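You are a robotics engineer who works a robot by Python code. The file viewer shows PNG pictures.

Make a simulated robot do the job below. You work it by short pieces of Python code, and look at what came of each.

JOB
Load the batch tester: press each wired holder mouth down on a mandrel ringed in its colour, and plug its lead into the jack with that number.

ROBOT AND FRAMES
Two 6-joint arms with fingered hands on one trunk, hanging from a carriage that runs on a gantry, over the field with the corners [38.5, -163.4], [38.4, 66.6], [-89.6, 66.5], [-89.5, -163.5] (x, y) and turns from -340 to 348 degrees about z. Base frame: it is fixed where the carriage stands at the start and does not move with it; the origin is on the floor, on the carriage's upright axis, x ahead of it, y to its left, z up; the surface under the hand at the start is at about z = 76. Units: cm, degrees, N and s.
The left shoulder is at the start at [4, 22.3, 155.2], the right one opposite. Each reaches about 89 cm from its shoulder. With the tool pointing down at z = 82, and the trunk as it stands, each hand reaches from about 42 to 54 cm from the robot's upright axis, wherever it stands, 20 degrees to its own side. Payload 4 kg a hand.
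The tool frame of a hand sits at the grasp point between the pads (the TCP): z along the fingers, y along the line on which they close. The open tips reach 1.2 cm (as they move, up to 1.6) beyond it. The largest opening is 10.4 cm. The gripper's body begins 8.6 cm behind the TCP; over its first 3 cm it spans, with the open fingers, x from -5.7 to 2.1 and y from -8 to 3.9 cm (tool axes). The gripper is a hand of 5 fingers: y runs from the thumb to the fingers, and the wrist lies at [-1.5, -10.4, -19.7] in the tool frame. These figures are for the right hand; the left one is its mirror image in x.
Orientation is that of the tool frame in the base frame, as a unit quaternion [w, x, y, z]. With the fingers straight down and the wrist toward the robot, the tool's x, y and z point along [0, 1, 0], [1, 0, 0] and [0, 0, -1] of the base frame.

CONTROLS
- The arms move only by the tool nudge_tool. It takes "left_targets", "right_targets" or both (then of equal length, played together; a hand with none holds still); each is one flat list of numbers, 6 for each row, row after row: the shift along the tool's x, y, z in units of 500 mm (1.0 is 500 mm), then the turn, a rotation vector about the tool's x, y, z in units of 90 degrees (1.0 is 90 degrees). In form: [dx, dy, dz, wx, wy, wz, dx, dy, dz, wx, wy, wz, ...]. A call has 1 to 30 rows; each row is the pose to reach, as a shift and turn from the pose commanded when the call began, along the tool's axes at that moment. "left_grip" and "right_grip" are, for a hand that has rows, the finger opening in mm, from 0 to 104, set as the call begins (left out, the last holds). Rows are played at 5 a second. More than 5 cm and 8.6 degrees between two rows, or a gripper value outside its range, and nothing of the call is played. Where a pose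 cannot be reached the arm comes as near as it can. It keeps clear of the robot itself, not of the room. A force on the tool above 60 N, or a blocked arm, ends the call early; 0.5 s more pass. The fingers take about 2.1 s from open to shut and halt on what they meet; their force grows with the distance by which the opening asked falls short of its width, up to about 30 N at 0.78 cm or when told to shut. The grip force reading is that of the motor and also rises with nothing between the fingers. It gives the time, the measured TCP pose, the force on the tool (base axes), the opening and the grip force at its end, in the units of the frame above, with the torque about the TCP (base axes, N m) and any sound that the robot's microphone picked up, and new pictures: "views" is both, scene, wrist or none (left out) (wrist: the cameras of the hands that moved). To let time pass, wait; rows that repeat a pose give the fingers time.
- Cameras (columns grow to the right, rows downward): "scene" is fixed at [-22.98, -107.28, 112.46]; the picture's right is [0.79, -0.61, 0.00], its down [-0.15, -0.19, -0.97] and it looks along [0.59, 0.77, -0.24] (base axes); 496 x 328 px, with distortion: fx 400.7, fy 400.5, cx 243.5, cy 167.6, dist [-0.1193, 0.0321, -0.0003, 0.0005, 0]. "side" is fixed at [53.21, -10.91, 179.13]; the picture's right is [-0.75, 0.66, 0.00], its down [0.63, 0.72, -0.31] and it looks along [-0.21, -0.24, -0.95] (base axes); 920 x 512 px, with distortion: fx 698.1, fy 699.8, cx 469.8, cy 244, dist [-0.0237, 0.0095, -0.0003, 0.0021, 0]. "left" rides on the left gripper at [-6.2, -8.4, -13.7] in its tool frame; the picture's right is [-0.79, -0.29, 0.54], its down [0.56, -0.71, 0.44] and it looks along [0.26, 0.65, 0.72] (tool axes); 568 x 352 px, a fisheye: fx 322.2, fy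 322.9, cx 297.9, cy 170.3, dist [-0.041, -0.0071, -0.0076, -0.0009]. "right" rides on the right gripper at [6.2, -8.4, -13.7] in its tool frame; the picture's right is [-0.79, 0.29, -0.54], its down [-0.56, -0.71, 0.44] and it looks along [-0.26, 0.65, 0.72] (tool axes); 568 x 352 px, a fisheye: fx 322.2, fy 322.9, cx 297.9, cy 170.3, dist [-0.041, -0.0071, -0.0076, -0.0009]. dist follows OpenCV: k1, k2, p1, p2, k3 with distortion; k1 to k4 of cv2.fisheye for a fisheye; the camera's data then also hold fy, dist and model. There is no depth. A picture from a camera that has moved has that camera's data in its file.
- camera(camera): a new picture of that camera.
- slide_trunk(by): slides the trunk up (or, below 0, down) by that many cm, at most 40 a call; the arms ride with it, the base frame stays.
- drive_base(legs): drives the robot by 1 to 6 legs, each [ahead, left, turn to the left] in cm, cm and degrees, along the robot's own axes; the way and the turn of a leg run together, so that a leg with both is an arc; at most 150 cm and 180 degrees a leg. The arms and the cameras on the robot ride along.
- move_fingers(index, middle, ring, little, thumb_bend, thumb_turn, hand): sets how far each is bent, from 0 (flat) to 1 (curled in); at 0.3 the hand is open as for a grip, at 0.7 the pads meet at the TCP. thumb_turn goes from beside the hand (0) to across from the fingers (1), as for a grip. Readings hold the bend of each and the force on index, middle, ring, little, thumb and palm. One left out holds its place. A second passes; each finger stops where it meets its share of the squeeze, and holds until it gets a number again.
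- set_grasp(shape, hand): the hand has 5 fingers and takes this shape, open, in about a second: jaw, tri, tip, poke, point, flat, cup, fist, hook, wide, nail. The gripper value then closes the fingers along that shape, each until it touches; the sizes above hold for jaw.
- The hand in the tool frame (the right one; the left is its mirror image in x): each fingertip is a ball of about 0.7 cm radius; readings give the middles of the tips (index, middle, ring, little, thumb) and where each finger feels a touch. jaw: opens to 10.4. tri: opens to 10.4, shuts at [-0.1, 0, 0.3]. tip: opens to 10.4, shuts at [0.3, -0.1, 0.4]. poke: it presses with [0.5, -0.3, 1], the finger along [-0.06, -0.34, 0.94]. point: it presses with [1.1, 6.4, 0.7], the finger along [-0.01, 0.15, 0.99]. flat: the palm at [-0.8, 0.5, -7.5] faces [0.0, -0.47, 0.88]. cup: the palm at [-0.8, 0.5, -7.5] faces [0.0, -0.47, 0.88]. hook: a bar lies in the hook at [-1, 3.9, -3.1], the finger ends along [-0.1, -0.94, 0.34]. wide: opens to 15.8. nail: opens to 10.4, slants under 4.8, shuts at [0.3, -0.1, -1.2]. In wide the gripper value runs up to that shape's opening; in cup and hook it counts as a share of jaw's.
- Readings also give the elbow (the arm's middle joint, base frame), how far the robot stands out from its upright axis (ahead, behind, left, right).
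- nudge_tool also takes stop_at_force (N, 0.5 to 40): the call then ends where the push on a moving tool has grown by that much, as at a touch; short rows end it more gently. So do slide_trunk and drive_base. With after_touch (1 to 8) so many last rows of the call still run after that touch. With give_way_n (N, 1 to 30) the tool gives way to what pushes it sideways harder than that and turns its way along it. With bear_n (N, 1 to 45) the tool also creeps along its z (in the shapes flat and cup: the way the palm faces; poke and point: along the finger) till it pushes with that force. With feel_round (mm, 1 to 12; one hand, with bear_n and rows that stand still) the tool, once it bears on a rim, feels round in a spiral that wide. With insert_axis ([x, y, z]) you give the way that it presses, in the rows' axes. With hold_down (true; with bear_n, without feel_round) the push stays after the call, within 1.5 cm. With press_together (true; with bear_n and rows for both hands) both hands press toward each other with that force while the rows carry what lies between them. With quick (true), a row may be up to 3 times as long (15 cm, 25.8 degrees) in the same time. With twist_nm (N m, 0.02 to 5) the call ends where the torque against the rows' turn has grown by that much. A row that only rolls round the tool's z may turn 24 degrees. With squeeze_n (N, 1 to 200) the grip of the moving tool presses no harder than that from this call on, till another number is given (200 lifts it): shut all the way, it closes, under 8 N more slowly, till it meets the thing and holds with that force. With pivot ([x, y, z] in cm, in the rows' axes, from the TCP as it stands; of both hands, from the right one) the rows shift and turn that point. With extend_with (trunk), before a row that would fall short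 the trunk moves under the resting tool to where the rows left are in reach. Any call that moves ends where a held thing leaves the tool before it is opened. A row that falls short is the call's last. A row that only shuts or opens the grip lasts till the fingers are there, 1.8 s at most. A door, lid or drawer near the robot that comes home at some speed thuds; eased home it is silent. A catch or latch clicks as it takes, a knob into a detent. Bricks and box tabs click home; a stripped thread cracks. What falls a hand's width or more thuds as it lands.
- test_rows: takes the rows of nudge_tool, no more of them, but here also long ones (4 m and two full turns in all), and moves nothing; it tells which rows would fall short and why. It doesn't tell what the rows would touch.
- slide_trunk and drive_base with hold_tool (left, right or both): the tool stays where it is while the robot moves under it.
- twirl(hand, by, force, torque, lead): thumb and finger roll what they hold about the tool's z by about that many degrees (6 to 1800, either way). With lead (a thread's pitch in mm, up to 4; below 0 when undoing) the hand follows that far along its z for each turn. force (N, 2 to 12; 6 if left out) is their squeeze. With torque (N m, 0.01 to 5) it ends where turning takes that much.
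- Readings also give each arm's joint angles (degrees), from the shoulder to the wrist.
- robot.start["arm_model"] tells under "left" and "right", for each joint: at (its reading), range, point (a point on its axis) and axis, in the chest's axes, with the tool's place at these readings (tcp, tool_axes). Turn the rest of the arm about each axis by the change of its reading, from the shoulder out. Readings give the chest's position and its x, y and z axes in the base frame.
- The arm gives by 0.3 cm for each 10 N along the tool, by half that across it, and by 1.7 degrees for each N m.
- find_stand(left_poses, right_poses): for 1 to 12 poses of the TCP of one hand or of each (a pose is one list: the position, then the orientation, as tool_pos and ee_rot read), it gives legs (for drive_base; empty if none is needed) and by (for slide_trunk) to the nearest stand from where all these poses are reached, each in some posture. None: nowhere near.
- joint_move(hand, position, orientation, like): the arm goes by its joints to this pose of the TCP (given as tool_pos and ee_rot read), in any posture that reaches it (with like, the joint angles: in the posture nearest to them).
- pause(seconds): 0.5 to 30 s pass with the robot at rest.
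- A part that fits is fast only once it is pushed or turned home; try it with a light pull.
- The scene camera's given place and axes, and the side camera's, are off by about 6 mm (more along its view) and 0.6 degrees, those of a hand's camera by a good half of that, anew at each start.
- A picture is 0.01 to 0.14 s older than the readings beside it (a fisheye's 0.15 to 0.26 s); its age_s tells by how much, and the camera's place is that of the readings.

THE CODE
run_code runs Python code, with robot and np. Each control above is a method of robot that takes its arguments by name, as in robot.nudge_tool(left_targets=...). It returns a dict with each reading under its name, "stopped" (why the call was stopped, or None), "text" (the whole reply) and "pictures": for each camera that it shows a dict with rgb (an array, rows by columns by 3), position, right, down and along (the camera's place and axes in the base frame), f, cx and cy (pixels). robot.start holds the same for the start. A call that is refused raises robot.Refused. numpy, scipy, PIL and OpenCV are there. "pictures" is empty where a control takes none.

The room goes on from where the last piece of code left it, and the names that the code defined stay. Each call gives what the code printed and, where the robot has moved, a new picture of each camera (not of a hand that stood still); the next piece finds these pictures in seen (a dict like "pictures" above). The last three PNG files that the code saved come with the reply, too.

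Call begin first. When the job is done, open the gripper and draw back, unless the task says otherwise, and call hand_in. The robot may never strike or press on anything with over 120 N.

Request:
begin()

```text
The code runs in /workdir/runs/start0.
time_s: 0.0
left_tool_pos: [61.63, -2.56, 97.86]
left_ee_rot: [0.0, 0.707, 0.707, 0.0]
left_force: [-0.2, 0.4, -0.4]
left_torque: [0.01, 0.01, -0.01]
left_gripper_width: 10.38
left_grasp_force: 0.0
left_shape: jaw
left_bend: [0.3, 0.3, 0.3, 0.3, 0.3, 0.98]
left_finger forces: [0.0, 0.1, 0.0, 0.0, 0.0, 0.0]
left_fingertips: [[-1.07, 5.79, 0.27], [1.03, 5.86, 0.42], [3.07, 5.88, 0.04], [5.46, 5.49, -1.72], [-0.03, -5.95, 0.2]]
left_joint angles: [33.7, -16.9, 0.0, 40.1, 153.0, 39.8, -159.7]
left_elbow: [24.56, 12.39, 129.42]
right_tool_pos: [28.78, -42.34, 105.07]
right_ee_rot: [0.0, 0.707, 0.707, 0.0]
right_force: [0.8, 0.1, 0.3]
right_torque: [0.04, 0.04, -0.01]
right_gripper_width: 10.38
right_grasp_force: 0.0
right_shape: jaw
right_bend: [0.3, 0.3, 0.3, 0.3, 0.3, 0.98]
right_finger forces: [0.0, 0.1, 0.0, 0.0, 0.0, 0.0]
right_fingertips: [[1.15, 5.77, 0.32], [-0.96, 5.88, 0.43], [-3.11, 5.77, -0.07], [-5.48, 5.45, -1.83], [-0.01, -5.82, 0.21]]
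right_joint angles: [-47.2, 49.7, 0.0, 118.9, 8.1, -32.9, 42.8]
right_elbow: [-10.38, -48.75, 137.84]
trunk travel left (down, up): [-72.5, 7.5]
robot x, y, heading: [0.13, -0.08, -0.3]
stands out: [69.3, 17.9, 29.2, 56.5]
chest position: [0.1, -0.06, 155.23]
chest axes: [[1.0, 0.0, 0.0], [0.0, 1.0, 0.0], [0.0, 0.0, 1.0]]
at 0 s; pictures: scene, right, left, side
```

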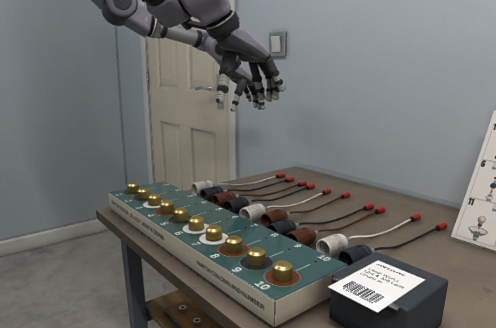

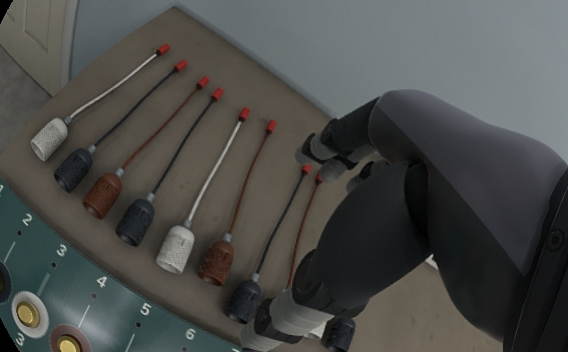

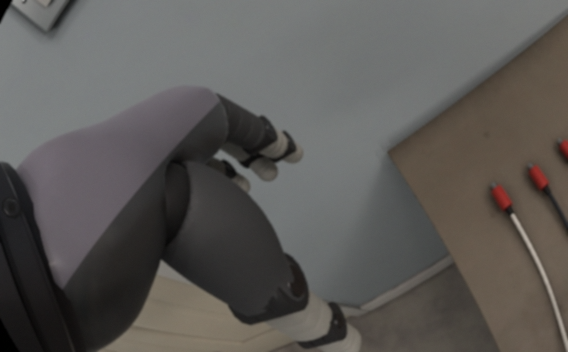

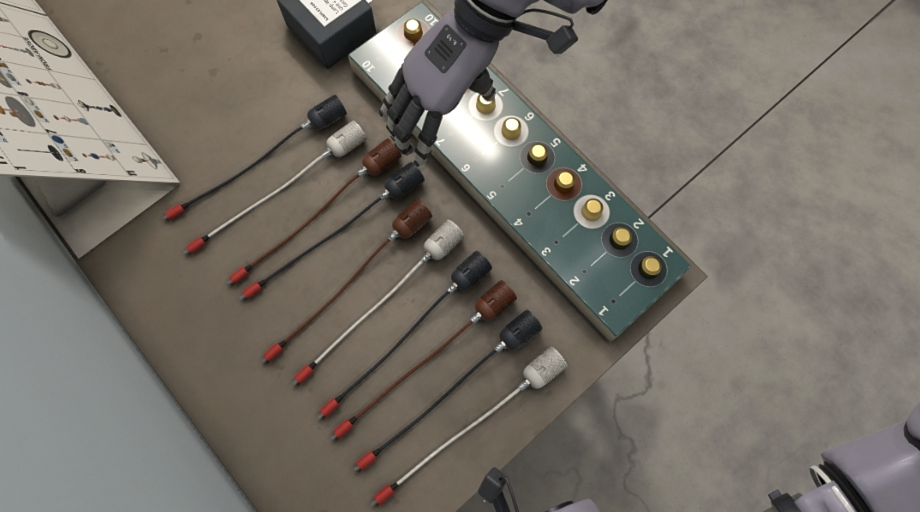

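```python
import time, cv2, json
from PIL import Image
S=robot.start
print(S.keys())
for k,v in S['pictures'].items():
    print(k,{a:(b if a!='rgb' else b.shape) for a,b in v.items()})
print(S['arm_model'])
def save(img,name,scale=1,crop=None):
    if crop is not None:
        x0,y0,x1,y1=crop; img=img[y0:y1,x0:x1]
    if scale!=1: img=cv2.resize(img,None,fx=scale,fy=scale,interpolation=cv2.INTER_CUBIC)
    Image.fromarray(img).save(name)
P=S['pictures']
save(P['scene']['rgb'],'a.png',4,(90,150,496,328))
save(P['side']['rgb'],'b.png',3,(300,0,720,350))
save(P['side']['rgb'],'c.png',3,(140,80,600,512))
```

```text
dict_keys(['stopped', 'text', 'time_s', 'left_tool_pos', 'left_ee_rot', 'left_force', 'left_torque', 'left_gripper_width', 'left_grasp_force', 'left_shape', 'left_bend', 'left_finger forces', 'left_fingertips', 'left_joint angles', 'left_elbow', 'right_tool_pos', 'right_ee_rot', 'right_force', 'right_torque', 'right_gripper_width', 'right_grasp_force', 'right_shape', 'right_bend', 'right_finger forces', 'right_fingertips', 'right_joint angles', 'right_elbow', 'trunk travel left (down, up)', 'robot x, y, heading', 'stands out', 'chest position', 'chest axes', 'pictures', 'arm_model'])
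scene {'position': array([ -22.98, -107.28,  112.46]), 'right': array([ 0.7902, -0.6129,  0.    ]), 'down': array([-0.1485, -0.1914, -0.9702]), 'along': array([ 0.5946,  0.7666, -0.2422]), 'f': 400.7, 'cx': 243.5, 'cy': 167.6, 'fy': 400.5, 'dist': array([-0.1193,  0.0321, -0.0003,  0.0005,  0.    ]), 'model': 'radial', 'age_s': 0.078, 'rgb': (328, 496, 3)}
right {'position': array([ 20.3 , -36.22, 118.79]), 'right': array([ 0.2896, -0.7878,  0.5435]), 'down': array([-0.7051, -0.5597, -0.4355]), 'along': array([ 0.6473, -0.2571, -0.7176]), 'f': 322.2, 'cx': 297.9, 'cy': 170.3, 'fy': 322.9, 'dist': array([-0.041 , -0.0071, -0.0076, -0.0009]), 'model': 'fisheye', 'age_s': 0.239, 'rgb': (352, 568, 3)}
left {'position': array([ 53.18,  -8.52, 111.59]), 'right': array([-0.2884, -0.7892, -0.5422]), 'down': array([-0.7052,  0.5582, -0.4371]), 'along': array([ 0.6476,  0.2563, -0.7175]), 'f': 322.2, 'cx': 297.9, 'cy': 170.3, 'fy': 322.9, 'dist': array([-0.041 , -0.0071, -0.0076, -0.0009]), 'model': 'fisheye', 'age_s': 0.196, 'rgb': (352, 568, 3)}
side {'position': array([ 53.21, -10.91, 179.13]), 'right': array([-0.7531,  0.658 ,  0.    ]), 'down': array([ 0.6251,  0.7154, -0.3122]), 'along': array([-0.2054, -0.2351, -0.95  ]), 'f': 698.1, 'cx': 469.8, 'cy': 244.0, 'fy': 699.8, 'dist': array([-0.0237,  0.0095, -0.0003,  0.0021,  0.    ]), 'model': 'radial', 'age_s': 0.095, 'rgb': (512, 920, 3)}
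{'left': {'at': [33.67, -16.92, 0.0, 40.1, 153.03, 39.82, -159.66], 'range': [[-66.0, 170.0], [-23.0, 147.0], [0.0, 0.0], [2.0, 144.0], [-164.0, 164.0], [-115.0, 115.0], [-172.0, 172.0]], 'point': [[4.0, 15.24, 0.0], [4.0, 22.3, 0.0], [9.48, 19.3, -8.22], [24.77, 12.29, -25.72], [33.19, 9.52, -31.05], [51.23, -1.02, -37.65], [54.54, -1.02, -42.04]], 'axis': [[0.0, -1.0, 0.0], [0.8322, 0.0, 0.5544], [0.0, 0.0, 0.0], [-0.1613, -0.9567, 0.2422], [-0.9418, 0.2226, 0.252], [0.2776, 0.9377, 0.2091], [-0.6018, 0.0, 0.7986]], 'slides': [False, False, False, False, False, False, False], 'tcp': [61.68, -2.52, -57.37], 'tool_axes': [[0.0, 1.0, 0.0], [1.0, 0.0, 0.0], [0.0, 0.0, -1.0]]}, 'right': {'at': [-47.25, 49.73, 0.0, 118.93, 8.1, -32.91, 42.77], 'range': [[-66.0, 170.0], [-23.0, 147.0], [0.0, 0.0], [2.0, 144.0], [-164.0, 164.0], [-115.0, 115.0], [-172.0, 172.0]], 'point': [[4.0, -15.23, 0.0], [4.0, -22.3, 0.0], [-0.9, -30.18, -4.53], [-10.28, -48.56, -17.32], [-2.4, -46.93, -23.81], [18.29, -43.77, -30.3], [21.6, -43.77, -34.69]], 'axis': [[0.0, -1.0, 0.0], [-0.6788, 0.0, 0.7343], [0.0, 0.0, 0.0], [0.5603, -0.6464, 0.5179], [0.8237, 0.3691, -0.4304], [0.5424, -0.7341, 0.4085], [0.6018, 0.0002, -0.7987]], 'slides': [False, False, False, False, False, False, False], 'tcp': [28.74, -42.27, -50.02], 'tool_axes': [[-0.0001, 1.0, 0.0001], [1.0, 0.0001, -0.0001], [-0.0001, 0.0001, -1.0]]}}
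at 0 s; pictures: a.png, b.png, c.png
```

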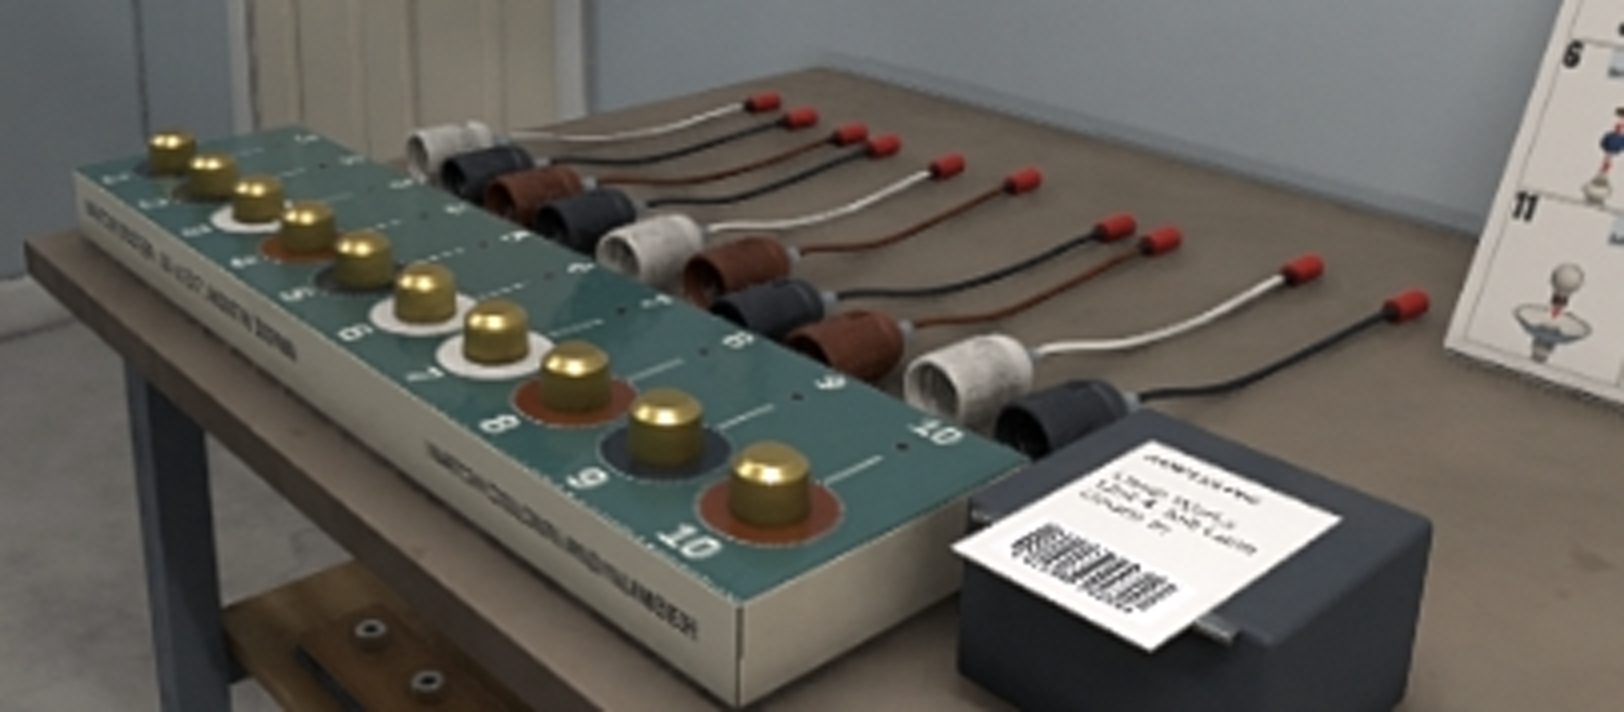

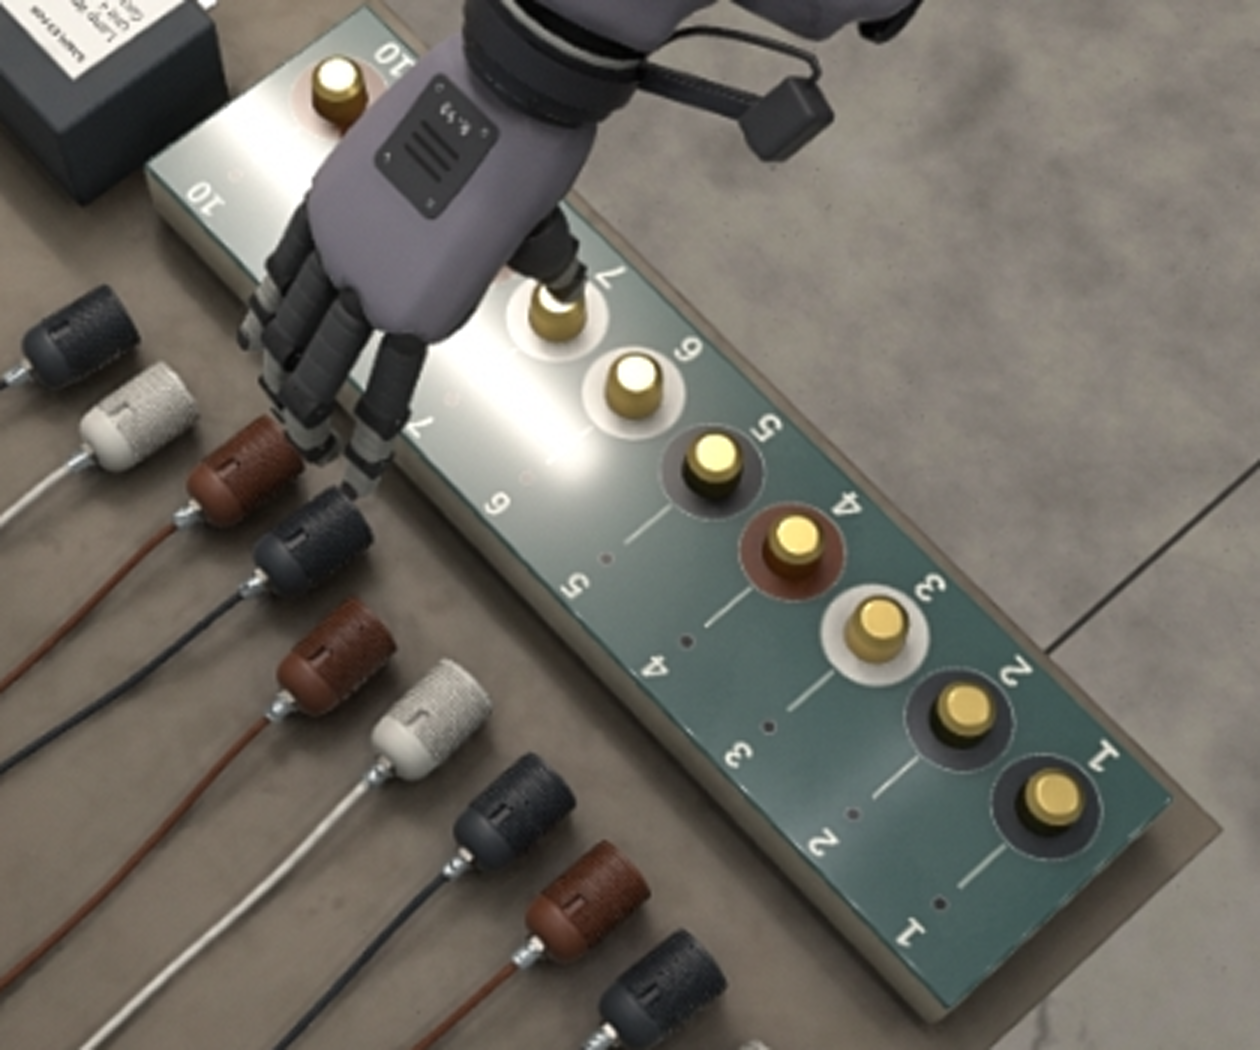

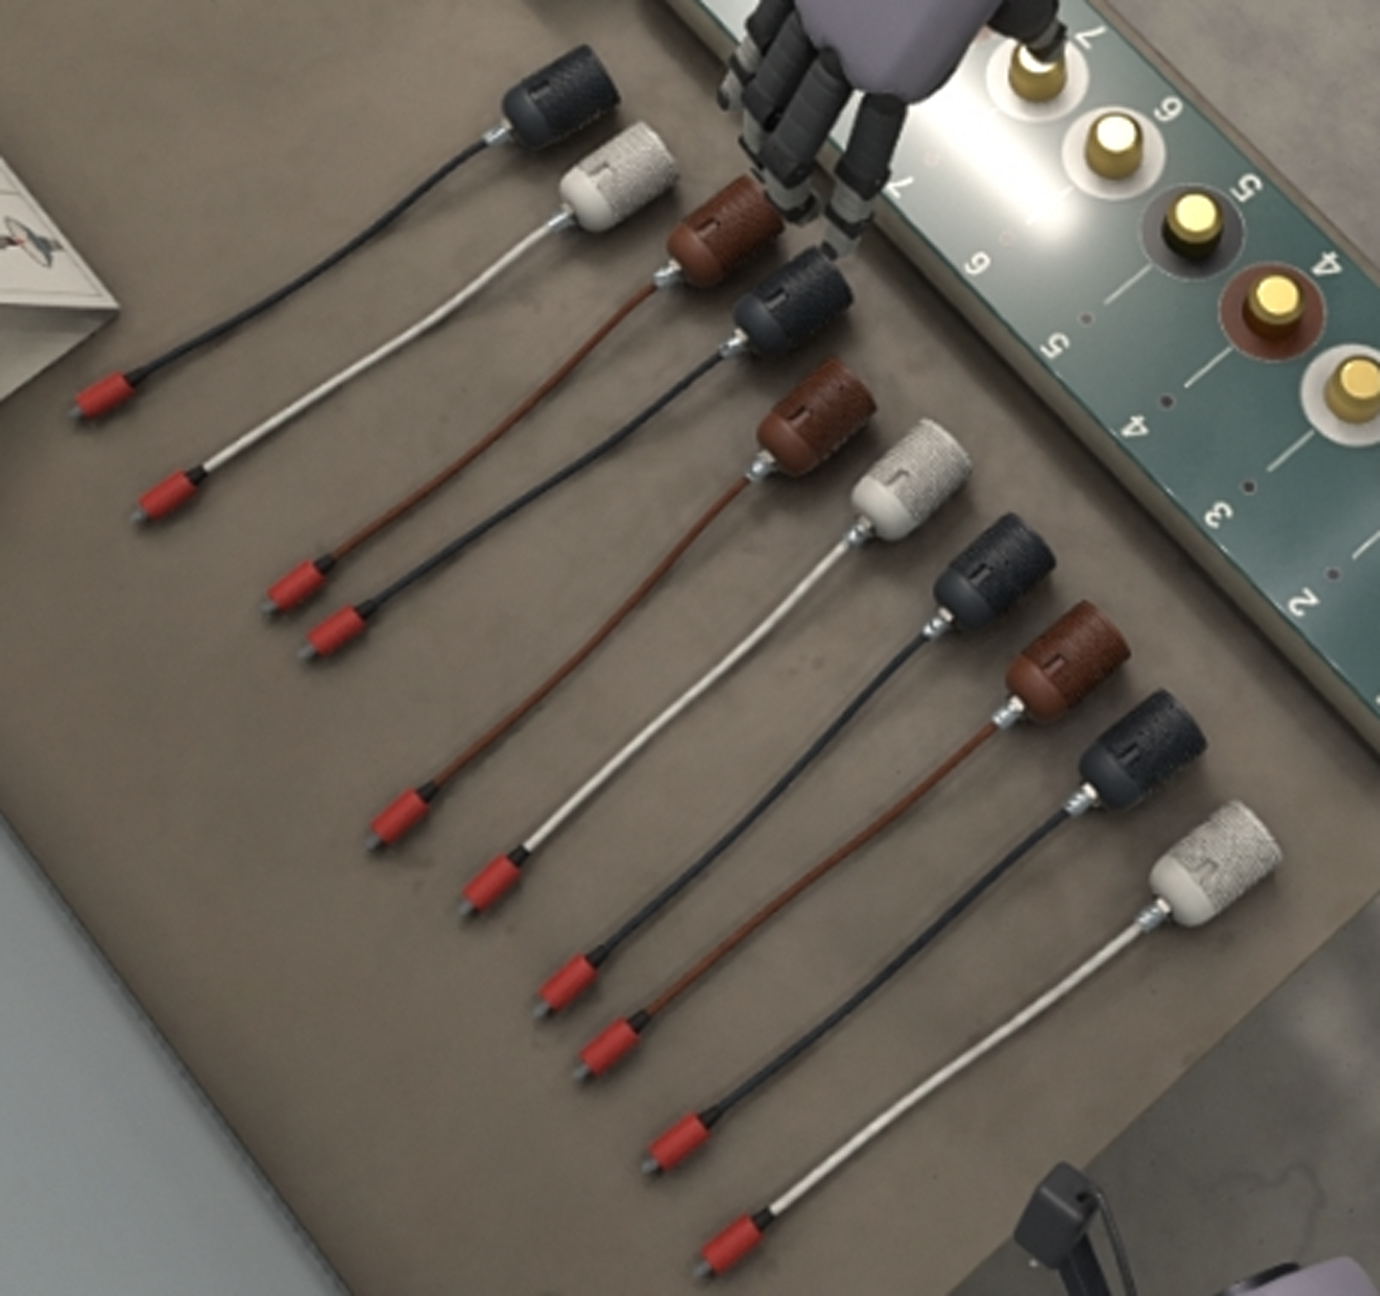

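```python
lib = r'''
import numpy as np, cv2, time
from PIL import Image
from scipy.spatial.transform import Rotation as Rot
from scipy.optimize import least_squares
np.set_printoptions(precision=2,suppress=True,linewidth=160)
def save(img,name,scale=1,crop=None):
    if crop is not None:
        x0,y0,x1,y1=[int(v) for v in crop]; img=img[max(y0,0):y1,max(x0,0):x1]
    if scale!=1: img=cv2.resize(img,None,fx=scale,fy=scale,interpolation=cv2.INTER_CUBIC)
    Image.fromarray(img).save(name)
def camK(c): return np.array([[c['f'],0,c['cx']],[0,c['fy'],c['cy']],[0,0,1.]])
def camR(c):
    R=np.array([c['right'],c['down'],c['along']],float).T
    u,s,vt=np.linalg.svd(R); return u@vt
def ray(c,uv):
    uv=np.array(uv,float).reshape(-1,1,2)
    if c['model']=='fisheye': n=cv2.fisheye.undistortPoints(uv,camK(c),np.array(c['dist'],float))
    else: n=cv2.undistortPoints(uv,camK(c),np.array(c['dist'],float))
    n=n.reshape(-1,2); d=np.c_[n,np.ones(len(n))]@camR(c).T
    d/=np.linalg.norm(d,axis=1)[:,None]
    return d[0] if len(d)==1 else d
def proj(c,X):
    X=np.array(X,float); one=X.ndim==1
    p=(X.reshape(-1,3)-c['position'])@camR(c)
    k=np.array(c['dist'],float)
    if c['model']=='fisheye':
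        r=np.hypot(p[:,0],p[:,1])+1e-12; th=np.arctan2(r,p[:,2]); t2=th*th
        td=th*(1+k[0]*t2+k[1]*t2**2+k[2]*t2**3+k[3]*t2**4)
        x=p[:,0]/r*td; y=p[:,1]/r*td
    else:
        a=p[:,0]/p[:,2]; b=p[:,1]/p[:,2]; r2=a*a+b*b
        s=1+k[0]*r2+k[1]*r2**2+k[4]*r2**3
        x=a*s+2*k[2]*a*b+k[3]*(r2+2*a*a); y=b*s+k[2]*(r2+2*b*b)+2*k[3]*a*b
    o=np.c_[c['f']*x+c['cx'],c['fy']*y+c['cy']]
    return o[0] if one else o
def onz(c,uv,z):
    d=np.atleast_2d(ray(c,uv)); t=(z-c['position'][2])/d[:,2]
    o=c['position']+d*t[:,None]
    return o[0] if len(o)==1 else o
def tri(obs):
    A=np.zeros((3,3));b=np.zeros(3)
    for c,uv in obs:
        d=ray(c,uv);M=np.eye(3)-np.outer(d,d);A+=M;b+=M@c['position']
    X=np.linalg.solve(A,b)
    return X,[float(np.linalg.norm(np.cross(ray(c,uv),X-c['position']))) for c,uv in obs]
def ortho(c,z,x0,x1,y0,y1,s=20):
    # top view: up = +x, left = +y
    xs=np.arange(x1,x0,-1/s); ys=np.arange(y1,y0,-1/s)
    X,Y=np.meshgrid(xs,ys,indexing='ij')
    uv=proj(c,np.c_[X.ravel(),Y.ravel(),np.full(X.size,z)]).reshape(X.shape+(2,)).astype(np.float32)
    return cv2.remap(c['rgb'],uv[...,0],uv[...,1],cv2.INTER_CUBIC)
def q2R(q): return Rot.from_quat([q[1],q[2],q[3],q[0]]).as_matrix()
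def R2q(R):
    x,y,z,w=Rot.from_matrix(R).as_quat(); return [float(w),float(x),float(y),float(z)]
'''
open('lib.py','w').write(lib); exec(lib)
sc,sd=P['scene'],P['side']
A=lambda x,y:(90+(x+.5)/4-.5,150+(y+.5)/4-.5)
B=lambda x,y:(300+(x+.5)/3-.5,(y+.5)/3-.5)
C=lambda x,y:(140+(x+.5)/3-.5,80+(y+.5)/3-.5)
for n,a,b in [('m1',(172,137),(1054,797)),('m2',(212,160),(966,709)),('m3',(257,182),(881,620)),('m5',(363,240),(715,455)),('m6',(425,273),(635,372)),('m10',(770,455),(340,75)),('j1',(323,165),(939,903)),('j10',(902,447),(236,175)),('j5',(533,278),(606,558)),('c1',(75,172),(1172,797)),('c2',(740,603),(368,5)),('c3',(1030,462),(148,168)),('tc',(25,243),(1220,829))]:
    print(n,tri([(sc,A(*a)),(sd,B(*b))]))
for n,a,b in [('pA',(763,102),(731,1245)),('pJ',(1407,305),(105,396)),('pE',(946,166),(491,882))]:
    print(n,tri([(sc,A(*a)),(sd,C(*b))]))
save(ortho(sd,77,5,75,-85,-5,15),'a.png')
```

```text
m1 (array([ 14.5 , -14.75,  84.  ]), [0.8843538765746062, 0.8843538765746064])
m2 (array([ 14.56, -20.63,  83.96]), [0.8404739508308227, 0.8404739508308225])
m3 (array([ 14.6 , -26.59,  84.14]), [0.7550009373333799, 0.7550009373333822])
m5 (array([ 14.8 , -38.4 ,  84.08]), [0.6335758417287104, 0.6335758417287011])
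m6 (array([ 14.8 , -44.43,  84.15]), [0.5782877842214574, 0.5782877842214488])
m10 (array([ 15.09, -68.04,  84.1 ]), [0.24195400530204447, 0.24195400530204025])
j1 (array([ 22.85, -15.54,  81.17]), [0.7318743642548813, 0.7318743642548761])
j10 (array([ 22.49, -68.06,  82.07]), [0.25316020321041516, 0.25316020321041843])
j5 (array([ 22.79, -39.61,  80.63]), [0.8350904112469907, 0.8350904112469922])
c1 (array([  9.27, -11.11,  81.73]), [0.8729719100132841, 0.8729719100133007])
c2 (array([ 10.06, -72.  ,  81.69]), [0.2245054477243949, 0.22450544772440487])
c3 (array([ 25.8 , -71.81,  81.8 ]), [0.1054390418795998, 0.10543904187960244])
tc (array([ 6.44, -8.37, 76.75]), [0.8822592799001944, 0.8822592799002072])
pA (array([ 63.48, -16.18,  78.81]), [0.5671572627513309, 0.5671572627513112])
pJ (array([ 62.48, -69.94,  78.44]), [0.011541883052622218, 0.011541883052627601])
pE (array([ 62.03, -36.5 ,  78.68]), [0.37067869645195095, 0.37067869645195084])
at 0 s; pictures: a.png
```

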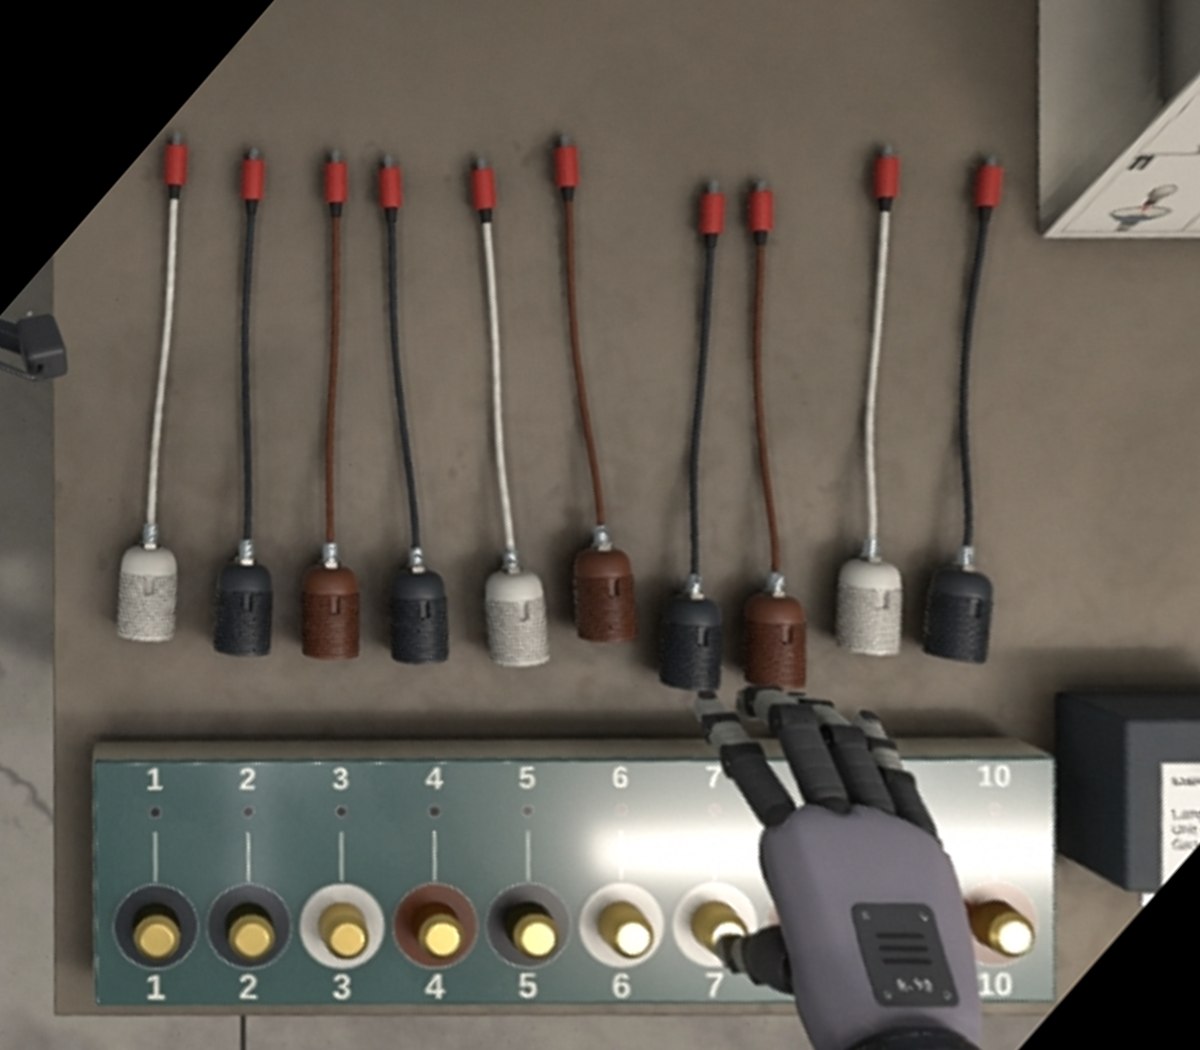

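```python
print('wall',onz(sd,[C(0,815),C(350,1295)],76))
print('poster',onz(sd,[(178,182),(80,256)],76))
print('printer',tri([(sc,A(1143,408)),(sd,B(68,135))]))
lib2=r'''
ST={}
def upd(r):
    global LAST
    LAST=r
    for k,v in r.items():
        if k not in('pictures','text'): ST[k]=v
    return r
def pose(h): return np.array(ST[h+'_tool_pos'],float), q2R(ST[h+'_ee_rot'])
AM=robot.start['arm_model']
def fk(h,q,full=False):
    m=AM[h]; R=np.eye(3); t=np.zeros(3); pts=[]
    for i in range(7):
        p=np.array(m['point'][i]); pts.append(R@p+t)
        a=np.array(m['axis'][i],float)
        if np.linalg.norm(a)<.5: continue
        Ri=Rot.from_rotvec(a/np.linalg.norm(a)*np.radians(q[i]-m['at'][i])).as_matrix()
        t=R@(p-Ri@p)+t; R=R@Ri
    p=R@np.array(m['tcp'])+t; Rt=R@np.array(m['tool_axes']).T
    return (p,Rt,np.array(pts)) if full else (p,Rt)
def Rz(d): return Rot.from_euler('z',d,degrees=True).as_matrix()
def Ry(d): return Rot.from_euler('y',d,degrees=True).as_matrix()
def Rx(d): return Rot.from_euler('x',d,degrees=True).as_matrix()
RD=np.array([[0,1,0],[1,0,0],[0,0,-1.]])
IDX=[0,1,3,4,5,6]
def ik(h,p,R,base,q0=None,lim=True):
    # base=(x,y,heading,chest z)
    Rb=Rz(base[2]); tb=np.array([base[0],base[1],base[3]])
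    pl=Rb.T@(np.array(p)-tb); Rl=Rb.T@R
    rg=np.array(AM[h]['range'])[IDX]
    def f(x):
        q=np.zeros(7);q[IDX]=x
        a,b=fk(h,q)
        return np.r_[a-pl,20*Rot.from_matrix(Rl.T@b).as_rotvec()]
    x0=np.clip(np.array(q0,float)[IDX],rg[:,0]+.1,rg[:,1]-.1)
    s=least_squares(f,x0,bounds=(rg[:,0],rg[:,1]),xtol=1e-5,ftol=1e-6,max_nfev=60)
    q=np.zeros(7);q[IDX]=s.x
    pts=fk(h,q,True)[2]@Rb.T+tb
    return q,float(np.linalg.norm(s.fun)),pts
def curbase():
    x,y,hd=ST['robot x, y, heading']; return (x,y,hd,ST['chest position'][2])
def show(h):
    p,R=pose(h)
    print(h,'p',p,'x',R[:,0],'y',R[:,1],'z',R[:,2],'w',ST[h+'_gripper_width'],'gf',ST[h+'_grasp_force'],'F',ST[h+'_force'],'T',ST[h+'_torque'],'q',ST[h+'_joint angles'],'elb',ST[h+'_elbow'])
def fing(h):
    print(h,ST[h+'_shape'],'bend',ST[h+'_bend'],'ff',ST[h+'_finger forces'],'tips',ST[h+'_fingertips'],'w',ST[h+'_gripper_width'])
'''
open('lib2.py','w').write(lib2); exec(lib2)
upd(robot.start)
ims=[]
for shp in ['tip','tri','nail']:
    r=upd(robot.set_grasp(shape=shp,hand='right')); fing('right')
    r=upd(robot.nudge_tool(right_targets=[0]*6*8,right_grip=40)); fing('right')
    a=robot.camera(camera='scene')['pictures']['scene']['rgb'][0:130,180:320]
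    b=robot.camera(camera='side')['pictures']['side']['rgb'][0:195,350:560]
    c=robot.camera(camera='right')['pictures']['right']['rgb'][40:352,200:536]
    ims.append(np.hstack([cv2.resize(i,(420,390),interpolation=cv2.INTER_CUBIC) for i in (a,b,c)]))
print(r['text'])
save(np.vstack(ims),'a.png')
```

```text
wall [[ 79.08 -56.19  76.  ]
 [ 78.97 -26.6   76.  ]]
poster [[ 59.45 -75.29  76.  ]
 [ 78.06 -75.01  76.  ]]
printer (array([ 28.58, -74.75,  84.39]), [0.094997952317525, 0.09499795231752987])
right tip bend [0.32, 0.9, 0.93, 0.92, 0.3, 0.98] ff [0.0, 0.0, 0.1, 0.0, 0.0, 0.1] tips [[1.09, 5.66, 0.35], [-0.97, -0.36, -4.22], [-2.56, -0.68, -5.3], [-4.11, -1.13, -5.52], [-0.01, -5.82, 0.21]] w 9.92
right tip bend [0.55, 0.93, 0.95, 0.96, 0.55, 1.0] ff [0.0, 0.0, 0.1, 0.1, 0.1, 0.0] tips [[0.83, 2.68, 0.43], [-0.98, -0.33, -4.73], [-2.63, -0.67, -5.46], [-4.28, -1.01, -6.08], [0.01, -2.81, 0.28]] w 3.96
right tri bend [0.3, 0.33, 0.95, 0.96, 0.34, 0.98] ff [0.1, 0.2, 0.0, 0.0, 0.0, 0.0] tips [[1.09, 5.78, 0.32], [-0.94, 5.49, 0.47], [-2.63, -0.67, -5.46], [-4.28, -1.01, -6.08], [0.0, -5.94, 0.18]] w 9.71
right tri bend [0.55, 0.54, 0.95, 0.96, 0.54, 1.0] ff [0.0, 0.0, 0.0, 0.0, 0.0, 0.1] tips [[0.76, 2.75, 0.39], [-1.05, 2.83, 0.33], [-2.63, -0.67, -5.46], [-4.28, -1.01, -6.08], [0.02, -2.78, 0.22]] w 4.06
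right nail bend [0.31, 0.91, 0.95, 0.96, 0.3, 0.98] ff [0.1, 0.0, 0.0, 0.0, 0.1, 0.1] tips [[1.09, 5.77, 0.31], [-1.03, -0.31, -4.24], [-2.63, -0.67, -5.46], [-4.28, -1.01, -6.08], [-0.09, -5.97, 0.23]] w 10.37
right nail bend [0.65, 0.93, 0.95, 0.96, 0.44, 1.0] ff [0.0, 0.0, 0.0, 0.1, 0.0, 0.0] tips [[0.82, 2.6, -1.21], [-1.03, -0.38, -4.74], [-2.63, -0.67, -5.46], [-4.17, -0.91, -6.22], [0.12, -2.85, -1.26]] w 3.99
time_s: 11.7
left_tool_pos: [61.63, -2.57, 97.86]
left_ee_rot: [0.0, 0.707, 0.707, 0.0]
left_force: [0.4, -0.4, 0.2]
left_mean force: [0.18, 0.05, 0.07]
left_torque: [0.01, 0.02, 0.0]
left_gripper_width: 10.38
left_grasp_force: 0.2
left_shape: jaw
left_bend: [0.3, 0.3, 0.3, 0.3, 0.3, 0.98]
left_finger forces: [0.0, 0.0, 0.0, 0.0, 0.0, 0.0]
left_fingertips: [[-1.07, 5.79, 0.27], [1.03, 5.86, 0.42], [3.07, 5.88, 0.04], [5.46, 5.49, -1.72], [-0.03, -5.95, 0.2]]
left_joint angles: [33.7, -16.9, 0.0, 40.1, 153.0, 39.8, -159.7]
left_elbow: [24.56, 12.39, 129.42]
right_tool_pos: [28.77, -42.34, 105.06]
right_ee_rot: [0.0, 0.707, 0.707, 0.0]
right_force: [0.5, 0.0, 0.5]
right_mean force: [0.0, 0.03, 0.12]
right_torque: [-0.01, -0.04, 0.02]
right_gripper_width: 3.99
right_grasp_force: 0.0
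right_shape: nail
right_bend: [0.65, 0.93, 0.95, 0.96, 0.44, 1.0]
right_finger forces: [0.0, 0.0, 0.0, 0.1, 0.0, 0.0]
right_fingertips: [[0.82, 2.6, -1.21], [-1.03, -0.38, -4.74], [-2.63, -0.67, -5.46], [-4.17, -0.91, -6.22], [0.12, -2.85, -1.26]]
right_joint angles: [-47.2, 49.7, 0.0, 118.9, 8.1, -32.9, 42.8]
right_elbow: [-10.38, -48.75, 137.84]
right joints allow a turn about the tool's z of: [120.0, -30.0]
trunk travel left (down, up): [-72.5, 7.5]
robot x, y, heading: [0.13, -0.08, -0.3]
stands out: [69.3, 17.9, 29.2, 56.5]
chest position: [0.1, -0.06, 155.23]
chest axes: [[1.0, 0.0, 0.0], [0.0, 1.0, 0.0], [0.0, 0.0, 1.0]]
at 12 s; pictures: scene, right, side, a.png
```

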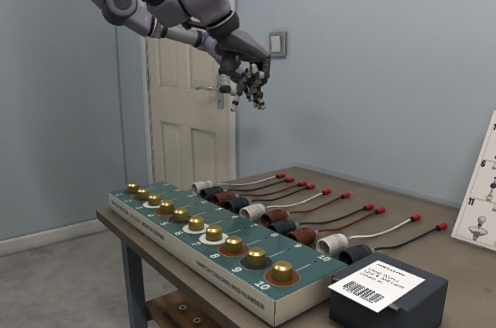

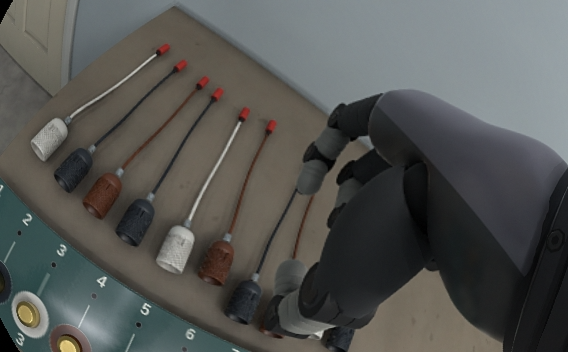

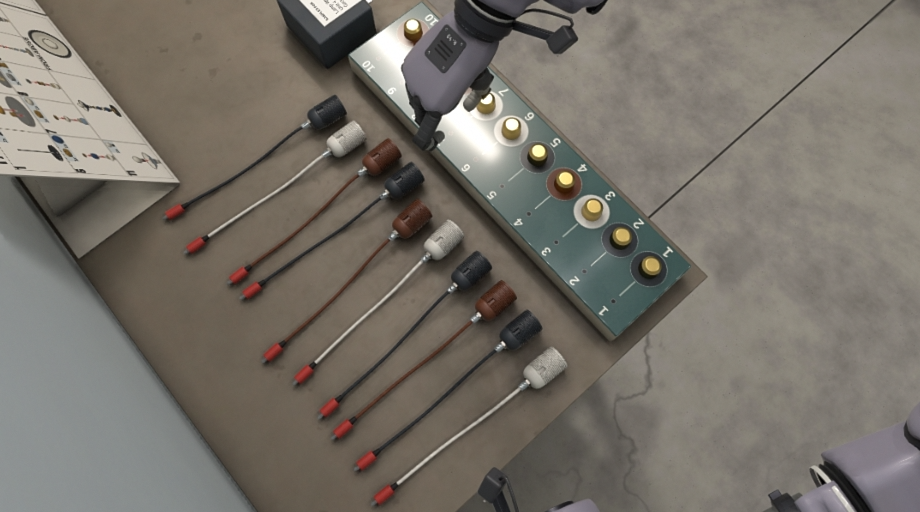

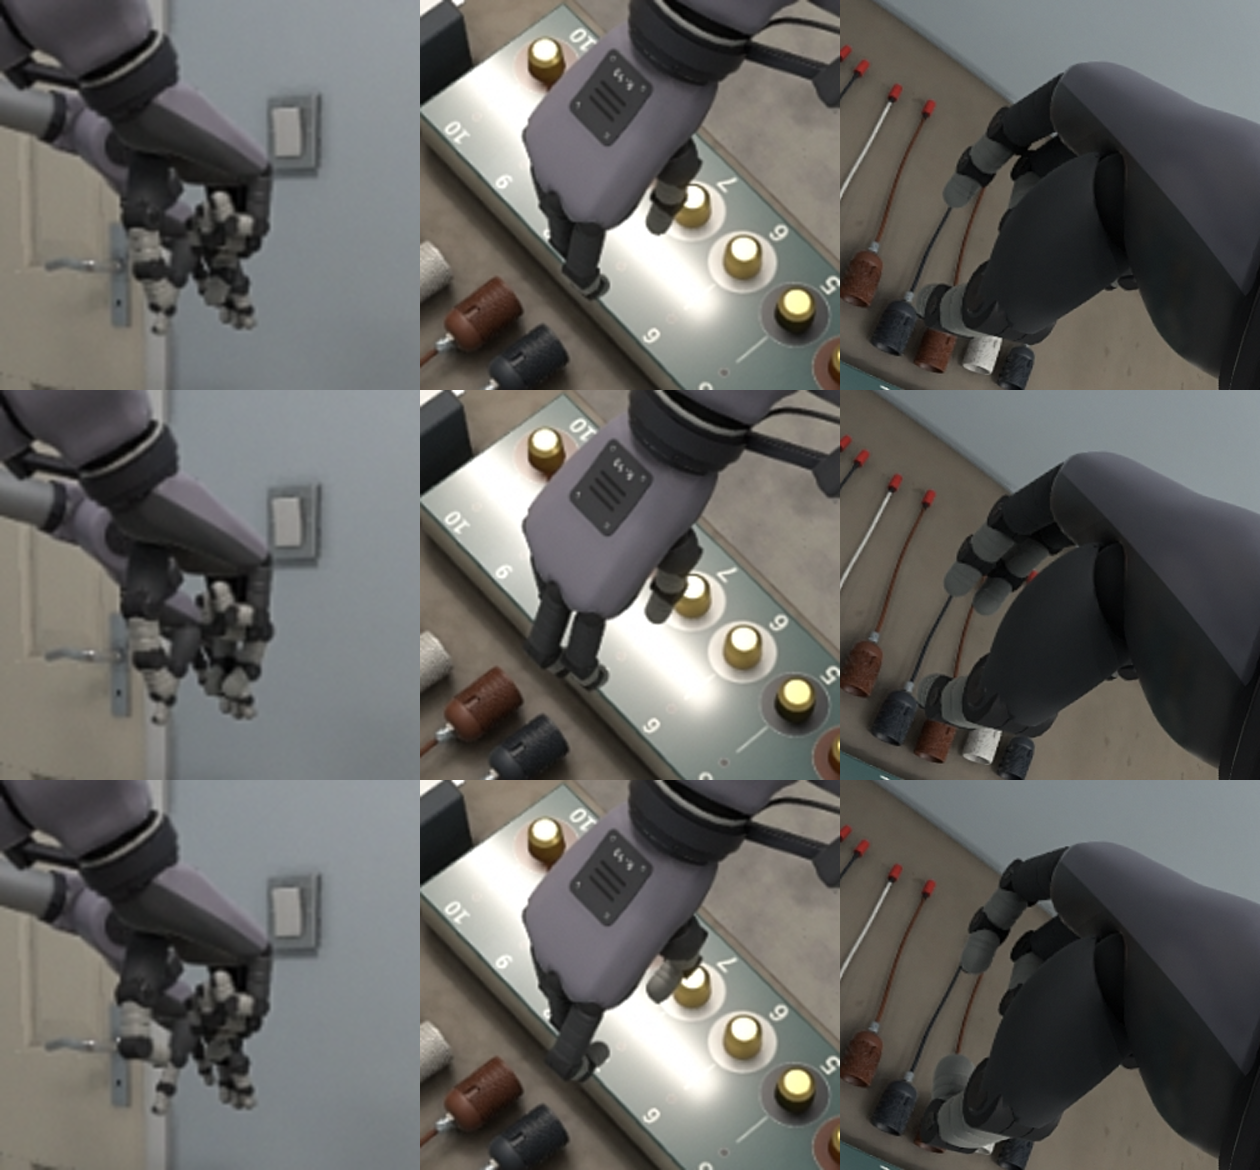

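```python
R0=Rz(-90)@RD
def chain(h,poses,base,seeds):
    best=None
    for s in seeds:
        q=s;out=[];ok=True
        for p,R in poses:
            q,e,pts=ik(h,p,R,base,q)
            if e>.3: ok=False;break
            out.append((q,pts))
        if ok:
            Q=np.array([o[0] for o in out]); rg=np.array(AM[h]['range'])
            mg=np.minimum(Q-rg[:,0],rg[:,1]-Q)[:,IDX].min()
            sing=np.abs(Q[:,5]).min(); jump=np.abs(np.diff(Q,axis=0)).max()
            sc_=min(mg,sing)-max(0,jump-40)
            if best is None or sc_>best[0]: best=(sc_,mg,sing,jump,Q,np.array([o[1] for o in out]))
    return best
seedsR=[np.array(s,float) for s in ([0,10,0,70,0,-30,0],[0,10,0,70,90,30,-90],[0,10,0,70,-90,30,90],[0,10,0,70,90,-30,-90],[0,10,0,70,-90,-30,90])]
def paths(tp,tq,y=-40):
    H=[(np.array([34+(14.7-34)*s,y,78+7*s+10*np.sin(np.pi*s)]),Ry(tp-90*s)@R0) for s in np.linspace(0,1,6)]
    Pp=[(np.array([63+(22.5-63)*s,y,77+6*s+10*np.sin(np.pi*s)]),Ry(-tq+90*s)@R0) for s in np.linspace(0,1,6)]
    return H,Pp
t=time.time()
for bx in (15,25,35):
  for dy in (30,42,54):
    for cz in (125,140):
        H,Pp=paths(20,45)
        b=(bx,-40+dy,-90,cz)
        a=chain('right',H,b,seedsR); c=chain('left',Pp,b,seedsR)
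        f=lambda a:None if a is None else (np.round(a[1:4]),np.round(a[5][:,3,0].max()))
        print(bx,dy,cz,f(a),f(c))
print(time.time()-t)
```

```text
15 30 125 None None
15 30 140 None (array([15., 31., 40.]), np.float64(46.0))
15 42 125 None (array([ 9., 53., 22.]), np.float64(46.0))
15 42 140 None (array([16., 30., 40.]), np.float64(45.0))
15 54 125 None (array([14., 49., 23.]), np.float64(44.0))
15 54 140 None (array([18., 25., 56.]), np.float64(44.0))
25 30 125 None None
25 30 140 None None
25 42 125 None None
25 42 140 None None
25 54 125 None None
25 54 140 None (array([ 6., 34., 41.]), np.float64(48.0))
35 30 125 None None
35 30 140 None None
35 42 125 None None
35 42 140 None None
35 54 125 None None
35 54 140 None None
11.970764636993408
at 12 s; pictures: none, as the robot has not moved
```

```python
def sols(h,p,R,base):
    out=[]
    for s in seedsR:
        q,e,pts=ik(h,p,R,base,s)
        if e<.3 and not any(np.abs(q-o[0]).max()<3 for o in out): out.append((q,pts))
    return out
for cz in (130,142):
 for bx in (15,30):
  print('cz',cz,'bx',bx)
  for ph,p in [(30,[34,-40,78]),(15,[34,-40,78]),(0,[34,-40,78]),(-20,[25,-40,90]),(-45,[14.7,-40,85]),(-60,[14.7,-40,85]),(-75,[14.7,-40,85])]:
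    print('  ',ph,[np.round(o[0][IDX]).astype(int).tolist() for o in sols('right',p,Ry(ph)@R0,(bx,5,-90,cz))])
```

```text
cz 130 bx 15
   30 []
   15 []
   0 []
   -20 []
   -45 []
   -60 [[-7, -16, 107, 41, -62, 6], [-6, -2, 87, -116, 49, 170]]
   -75 [[-6, -8, 100, 65, -55, 4], [-5, -3, 76, -93, 50, 156]]
cz 130 bx 30
   30 []
   15 []
   0 []
   -20 []
   -45 [[-7, 7, 113, 44, -63, 15]]
   -60 [[-8, 15, 107, 67, -54, 12], [-6, 18, 83, -92, 50, 165]]
   -75 [[-6, 19, 97, 93, -51, 1], [-4, 15, 72, -74, 55, 153]]
cz 142 bx 15
   30 []
   15 []
   0 []
   -20 []
   -45 [[-4, -17, 87, 32, -48, -5], [-3, -5, 70, -122, 38, 155]]
   -60 [[-2, -9, 81, 59, -47, -12], [0, -4, 57, -94, 41, 137]]
   -75 [[3, -3, 68, 88, -49, -25], [6, -5, 40, -73, 52, 123]]
cz 142 bx 30
   30 []
   15 []
   0 [[1, -23, 70, 148, 36, -167]]
   -20 []
   -45 [[-5, 6, 91, 53, -50, -4], [-3, 12, 68, -101, 43, 149]]
   -60 [[-2, 12, 80, 80, -50, -14], [1, 11, 54, -80, 50, 135]]
   -75 [[5, 14, 61, 106, -57, -29], [8, 10, 34, -65, 63, 125]]
at 12 s; pictures: none, as the robot has not moved
```

```python
y=-40
H1=[(np.array([34,y,92.]),Ry(30)@R0),(np.array([34,y,78.]),Ry(30)@R0),(np.array([35,y,82.]),Ry(15)@R0),(np.array([36,y,84.]),Ry(0)@R0),(np.array([37,y,86.]),Ry(-15)@R0),(np.array([38,y,87.]),Ry(-30)@R0)]
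f=lambda a:None if a is None else (np.round(a[1:4]).tolist(),np.round(a[4][[0,-1]][:,IDX]).astype(int).tolist())
sd1=[seedsR[0]]
for hd,bx in ((-90,38),(-80,38),(-70,35),(-60,30)):
  for dy in (35,45,55):
    for cz in (135,145):
        print(hd,bx,dy,cz,f(chain('right',H1,(bx,y+dy,hd,cz),sd1)))
```

```text
-90 38 35 135 None
-90 38 35 145 None
-90 38 45 135 None
-90 38 45 145 None
-90 38 55 135 None
-90 38 55 145 None
-80 38 35 135 None
-80 38 35 145 None
-80 38 45 135 None
-80 38 45 145 None
-80 38 55 135 None
-80 38 55 145 None
-70 35 35 135 None
-70 35 35 145 None
-70 35 45 135 None
-70 35 45 145 None
-70 35 55 135 None
-70 35 55 145 ([2.0, 39.0, 53.0], [[12, -21, 65, -68, -62, 35], [3, -7, 81, 7, -39, 24]])
-60 30 35 135 None
-60 30 35 145 None
-60 30 45 135 None
-60 30 45 145 None
-60 30 55 135 ([1.0, 55.0, 26.0], [[13, -22, 83, -64, -78, 24], [-1, -7, 103, -2, -55, 38]])
-60 30 55 145 ([5.0, 36.0, 50.0], [[12, -18, 66, -64, -69, 40], [0, -5, 83, -1, -36, 39]])
at 12 s; pictures: none, as the robot has not moved
```

```python
def ikf(h,p,R,base,q0,it=25):
    # fast Newton IK, no limits
    Rb=Rz(base[2]); tb=np.array([base[0],base[1],base[3]])
    pl=Rb.T@(np.array(p)-tb); Rl=Rb.T@R
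    m=AMN[h]; q=np.array(q0,float).copy()
    for k in range(it):
        Rr=np.eye(3);t=np.zeros(3);pts=[];axs=[]
        for i in IDX:
            pp=m['point'][i];a=m['axis'][i];K=m['K'][i]
            pts.append(Rr@pp+t);axs.append(Rr@a)
            th=np.radians(q[i]-m['at'][i]);Ri=np.eye(3)+np.sin(th)*K+(1-np.cos(th))*m['K2'][i]
            t=Rr@(pp-Ri@pp)+t;Rr=Rr@Ri
        pe=Rr@m['tcp']+t;Re=Rr@m['T']
        pts=np.array(pts);axs=np.array(axs)
        e=np.r_[pl-pe,20*cv2.Rodrigues(Rl@Re.T)[0].ravel()]
        n=np.linalg.norm(e)
        if n<.02:break
        J=np.vstack([np.cross(axs,pe-pts).T,20*axs.T])
        dq=np.linalg.solve(J.T@J+np.eye(6)*(.01+.5*n),J.T@e)
        mx=np.abs(dq).max()
        if mx>.5:dq*=.5/mx
        q[IDX]+=np.degrees(dq)
    return q,n,pts@Rb.T+tb
AMN={}
for h in AM:
    m={k:np.array(v,float) for k,v in AM[h].items()}
    m['axis']=m['axis']/np.maximum(np.linalg.norm(m['axis'],axis=1),1e-9)[:,None]
    m['K']=[np.array([[0,-a[2],a[1]],[a[2],0,-a[0]],[-a[1],a[0],0]]) for a in m['axis']];m['K2']=[K@K for K in m['K']]
    m['T']=m['tool_axes'].T;AMN[h]=m
def chainf(h,poses,base,seed=(0,10,0,70,0,-40,0)):
    q=np.array(seed,float);Q=[];PT=[]
    for p,R in poses:
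        q,e,pts=ikf(h,p,R,base,q)
        if e>.2:return None
        Q.append(q);PT.append(pts)
    Q=np.array(Q);rg=AMN[h]['range']
    mg=np.minimum(Q-rg[:,0],rg[:,1]-Q)[:,IDX].min()
    return (min(mg,-Q[:,5].max()-10,Q[:,3].min()-25),mg,-Q[:,5].max(),np.abs(np.diff(Q,axis=0)).max(),Q,np.array(PT))
L1=[(np.array([61,y,92.]),Ry(-45)@R0),(np.array([61,y,77.]),Ry(-45)@R0),(np.array([56,y,88.]),Ry(-25)@R0),(np.array([52,y,92.]),Ry(0)@R0)]
res=[];t=time.time()
for hd in (-70,-60,-50,-40,-30):
  for lat in (-12,-6,0,6):
    for dist in (42,50,58):
      for cz in (130,138,146):
        c=np.array([45,y])-Rz(hd)[:2,:2]@np.array([dist,lat])
        if c[0]>38: continue
        b=(c[0],c[1],hd,cz)
        a=chainf('right',H1,b);l=chainf('left',L1,b)
        if a and l: res.append((min(a[0],l[0]),b,a,l))
res.sort(key=lambda r:-r[0]);print(time.time()-t)
for r in res[:10]: print(round(r[0]),np.round(r[1]),f(r[2]),f(r[3]))
```

```text
2.5751285552978516
-9 [ 21.  13. -60. 130.] ([-9.0, 60.0, 23.0], [[21, -32, 75, -74, -83, 27], [5, -23, 101, -17, -60, 35]]) ([-8.0, 29.0, 51.0], [[26, -31, 65, -58, -45, -21], [31, -29, 76, -12, -74, -22]])
-10 [ 12.   8. -50. 130.] ([-10.0, 55.0, 23.0], [[23, -33, 71, -76, -90, 37], [2, -29, 100, -31, -55, 46]]) ([-6.0, 20.0, 61.0], [[28, -29, 63, -45, -42, -35], [35, -26, 72, -4, -76, -31]])
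-10 [ 31.  17. -70. 130.] ([-8.0, 64.0, 22.0], [[20, -31, 78, -69, -76, 18], [8, -16, 101, -4, -64, 26]]) ([-10.0, 38.0, 43.0], [[24, -32, 65, -68, -50, -9], [28, -32, 79, -21, -72, -14]])
-11 [ 29.  -1. -60. 146.] ([-11.0, 29.0, 37.0], [[-11, -34, 81, -84, -62, 45], [-21, -21, 97, -11, -29, 32]]) ([-11.0, 25.0, 99.0], [[-4, -30, 70, -85, -25, 5], [-1, -34, 89, -14, -56, -36]])
-12 [ 25.   6. -60. 138.] ([-12.0, 46.0, 29.0], [[3, -35, 82, -80, -72, 34], [-10, -23, 102, -14, -46, 32]]) ([-11.0, 27.0, 73.0], [[9, -32, 71, -67, -35, -15], [14, -33, 86, -15, -67, -30]])
-12 [  4.   2. -40. 130.] ([-11.0, 51.0, 25.0], [[25, -33, 67, -76, -98, 47], [0, -34, 97, -46, -51, 60]]) ([-5.0, 10.0, 87.0], [[31, -28, 62, -32, -41, -50], [40, -24, 66, 4, -78, -39]])
-13 [ 17.   2. -50. 138.] ([-13.0, 40.0, 29.0], [[5, -36, 78, -82, -80, 43], [-13, -29, 100, -30, -40, 46]]) ([-9.0, 18.0, 91.0], [[12, -32, 71, -52, -32, -34], [18, -30, 82, -7, -71, -38]])
-13 [ 34.   9. -70. 138.] ([-10.0, 52.0, 28.0], [[3, -33, 84, -75, -65, 23], [-7, -17, 103, -1, -52, 22]]) ([-13.0, 36.0, 58.0], [[7, -33, 71, -79, -40, -1], [10, -36, 87, -23, -63, -21]])
-13 [ 11.  -3. -40. 138.] ([-13.0, 36.0, 30.0], [[7, -36, 74, -82, -88, 52], [-15, -33, 96, -49, -36, 66]]) ([-8.0, 8.0, 122.0], [[15, -31, 70, -35, -32, -53], [22, -28, 78, 0, -75, -45]])
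-13 [ 25.  15. -70. 130.] ([-13.0, 60.0, 24.0], [[21, -36, 71, -76, -76, 24], [8, -26, 97, -13, -60, 25]]) ([-5.0, 35.0, 40.0], [[22, -27, 73, -58, -50, -17], [27, -25, 85, -13, -77, -17]])
at 12 s; pictures: none, as the robot has not moved
```

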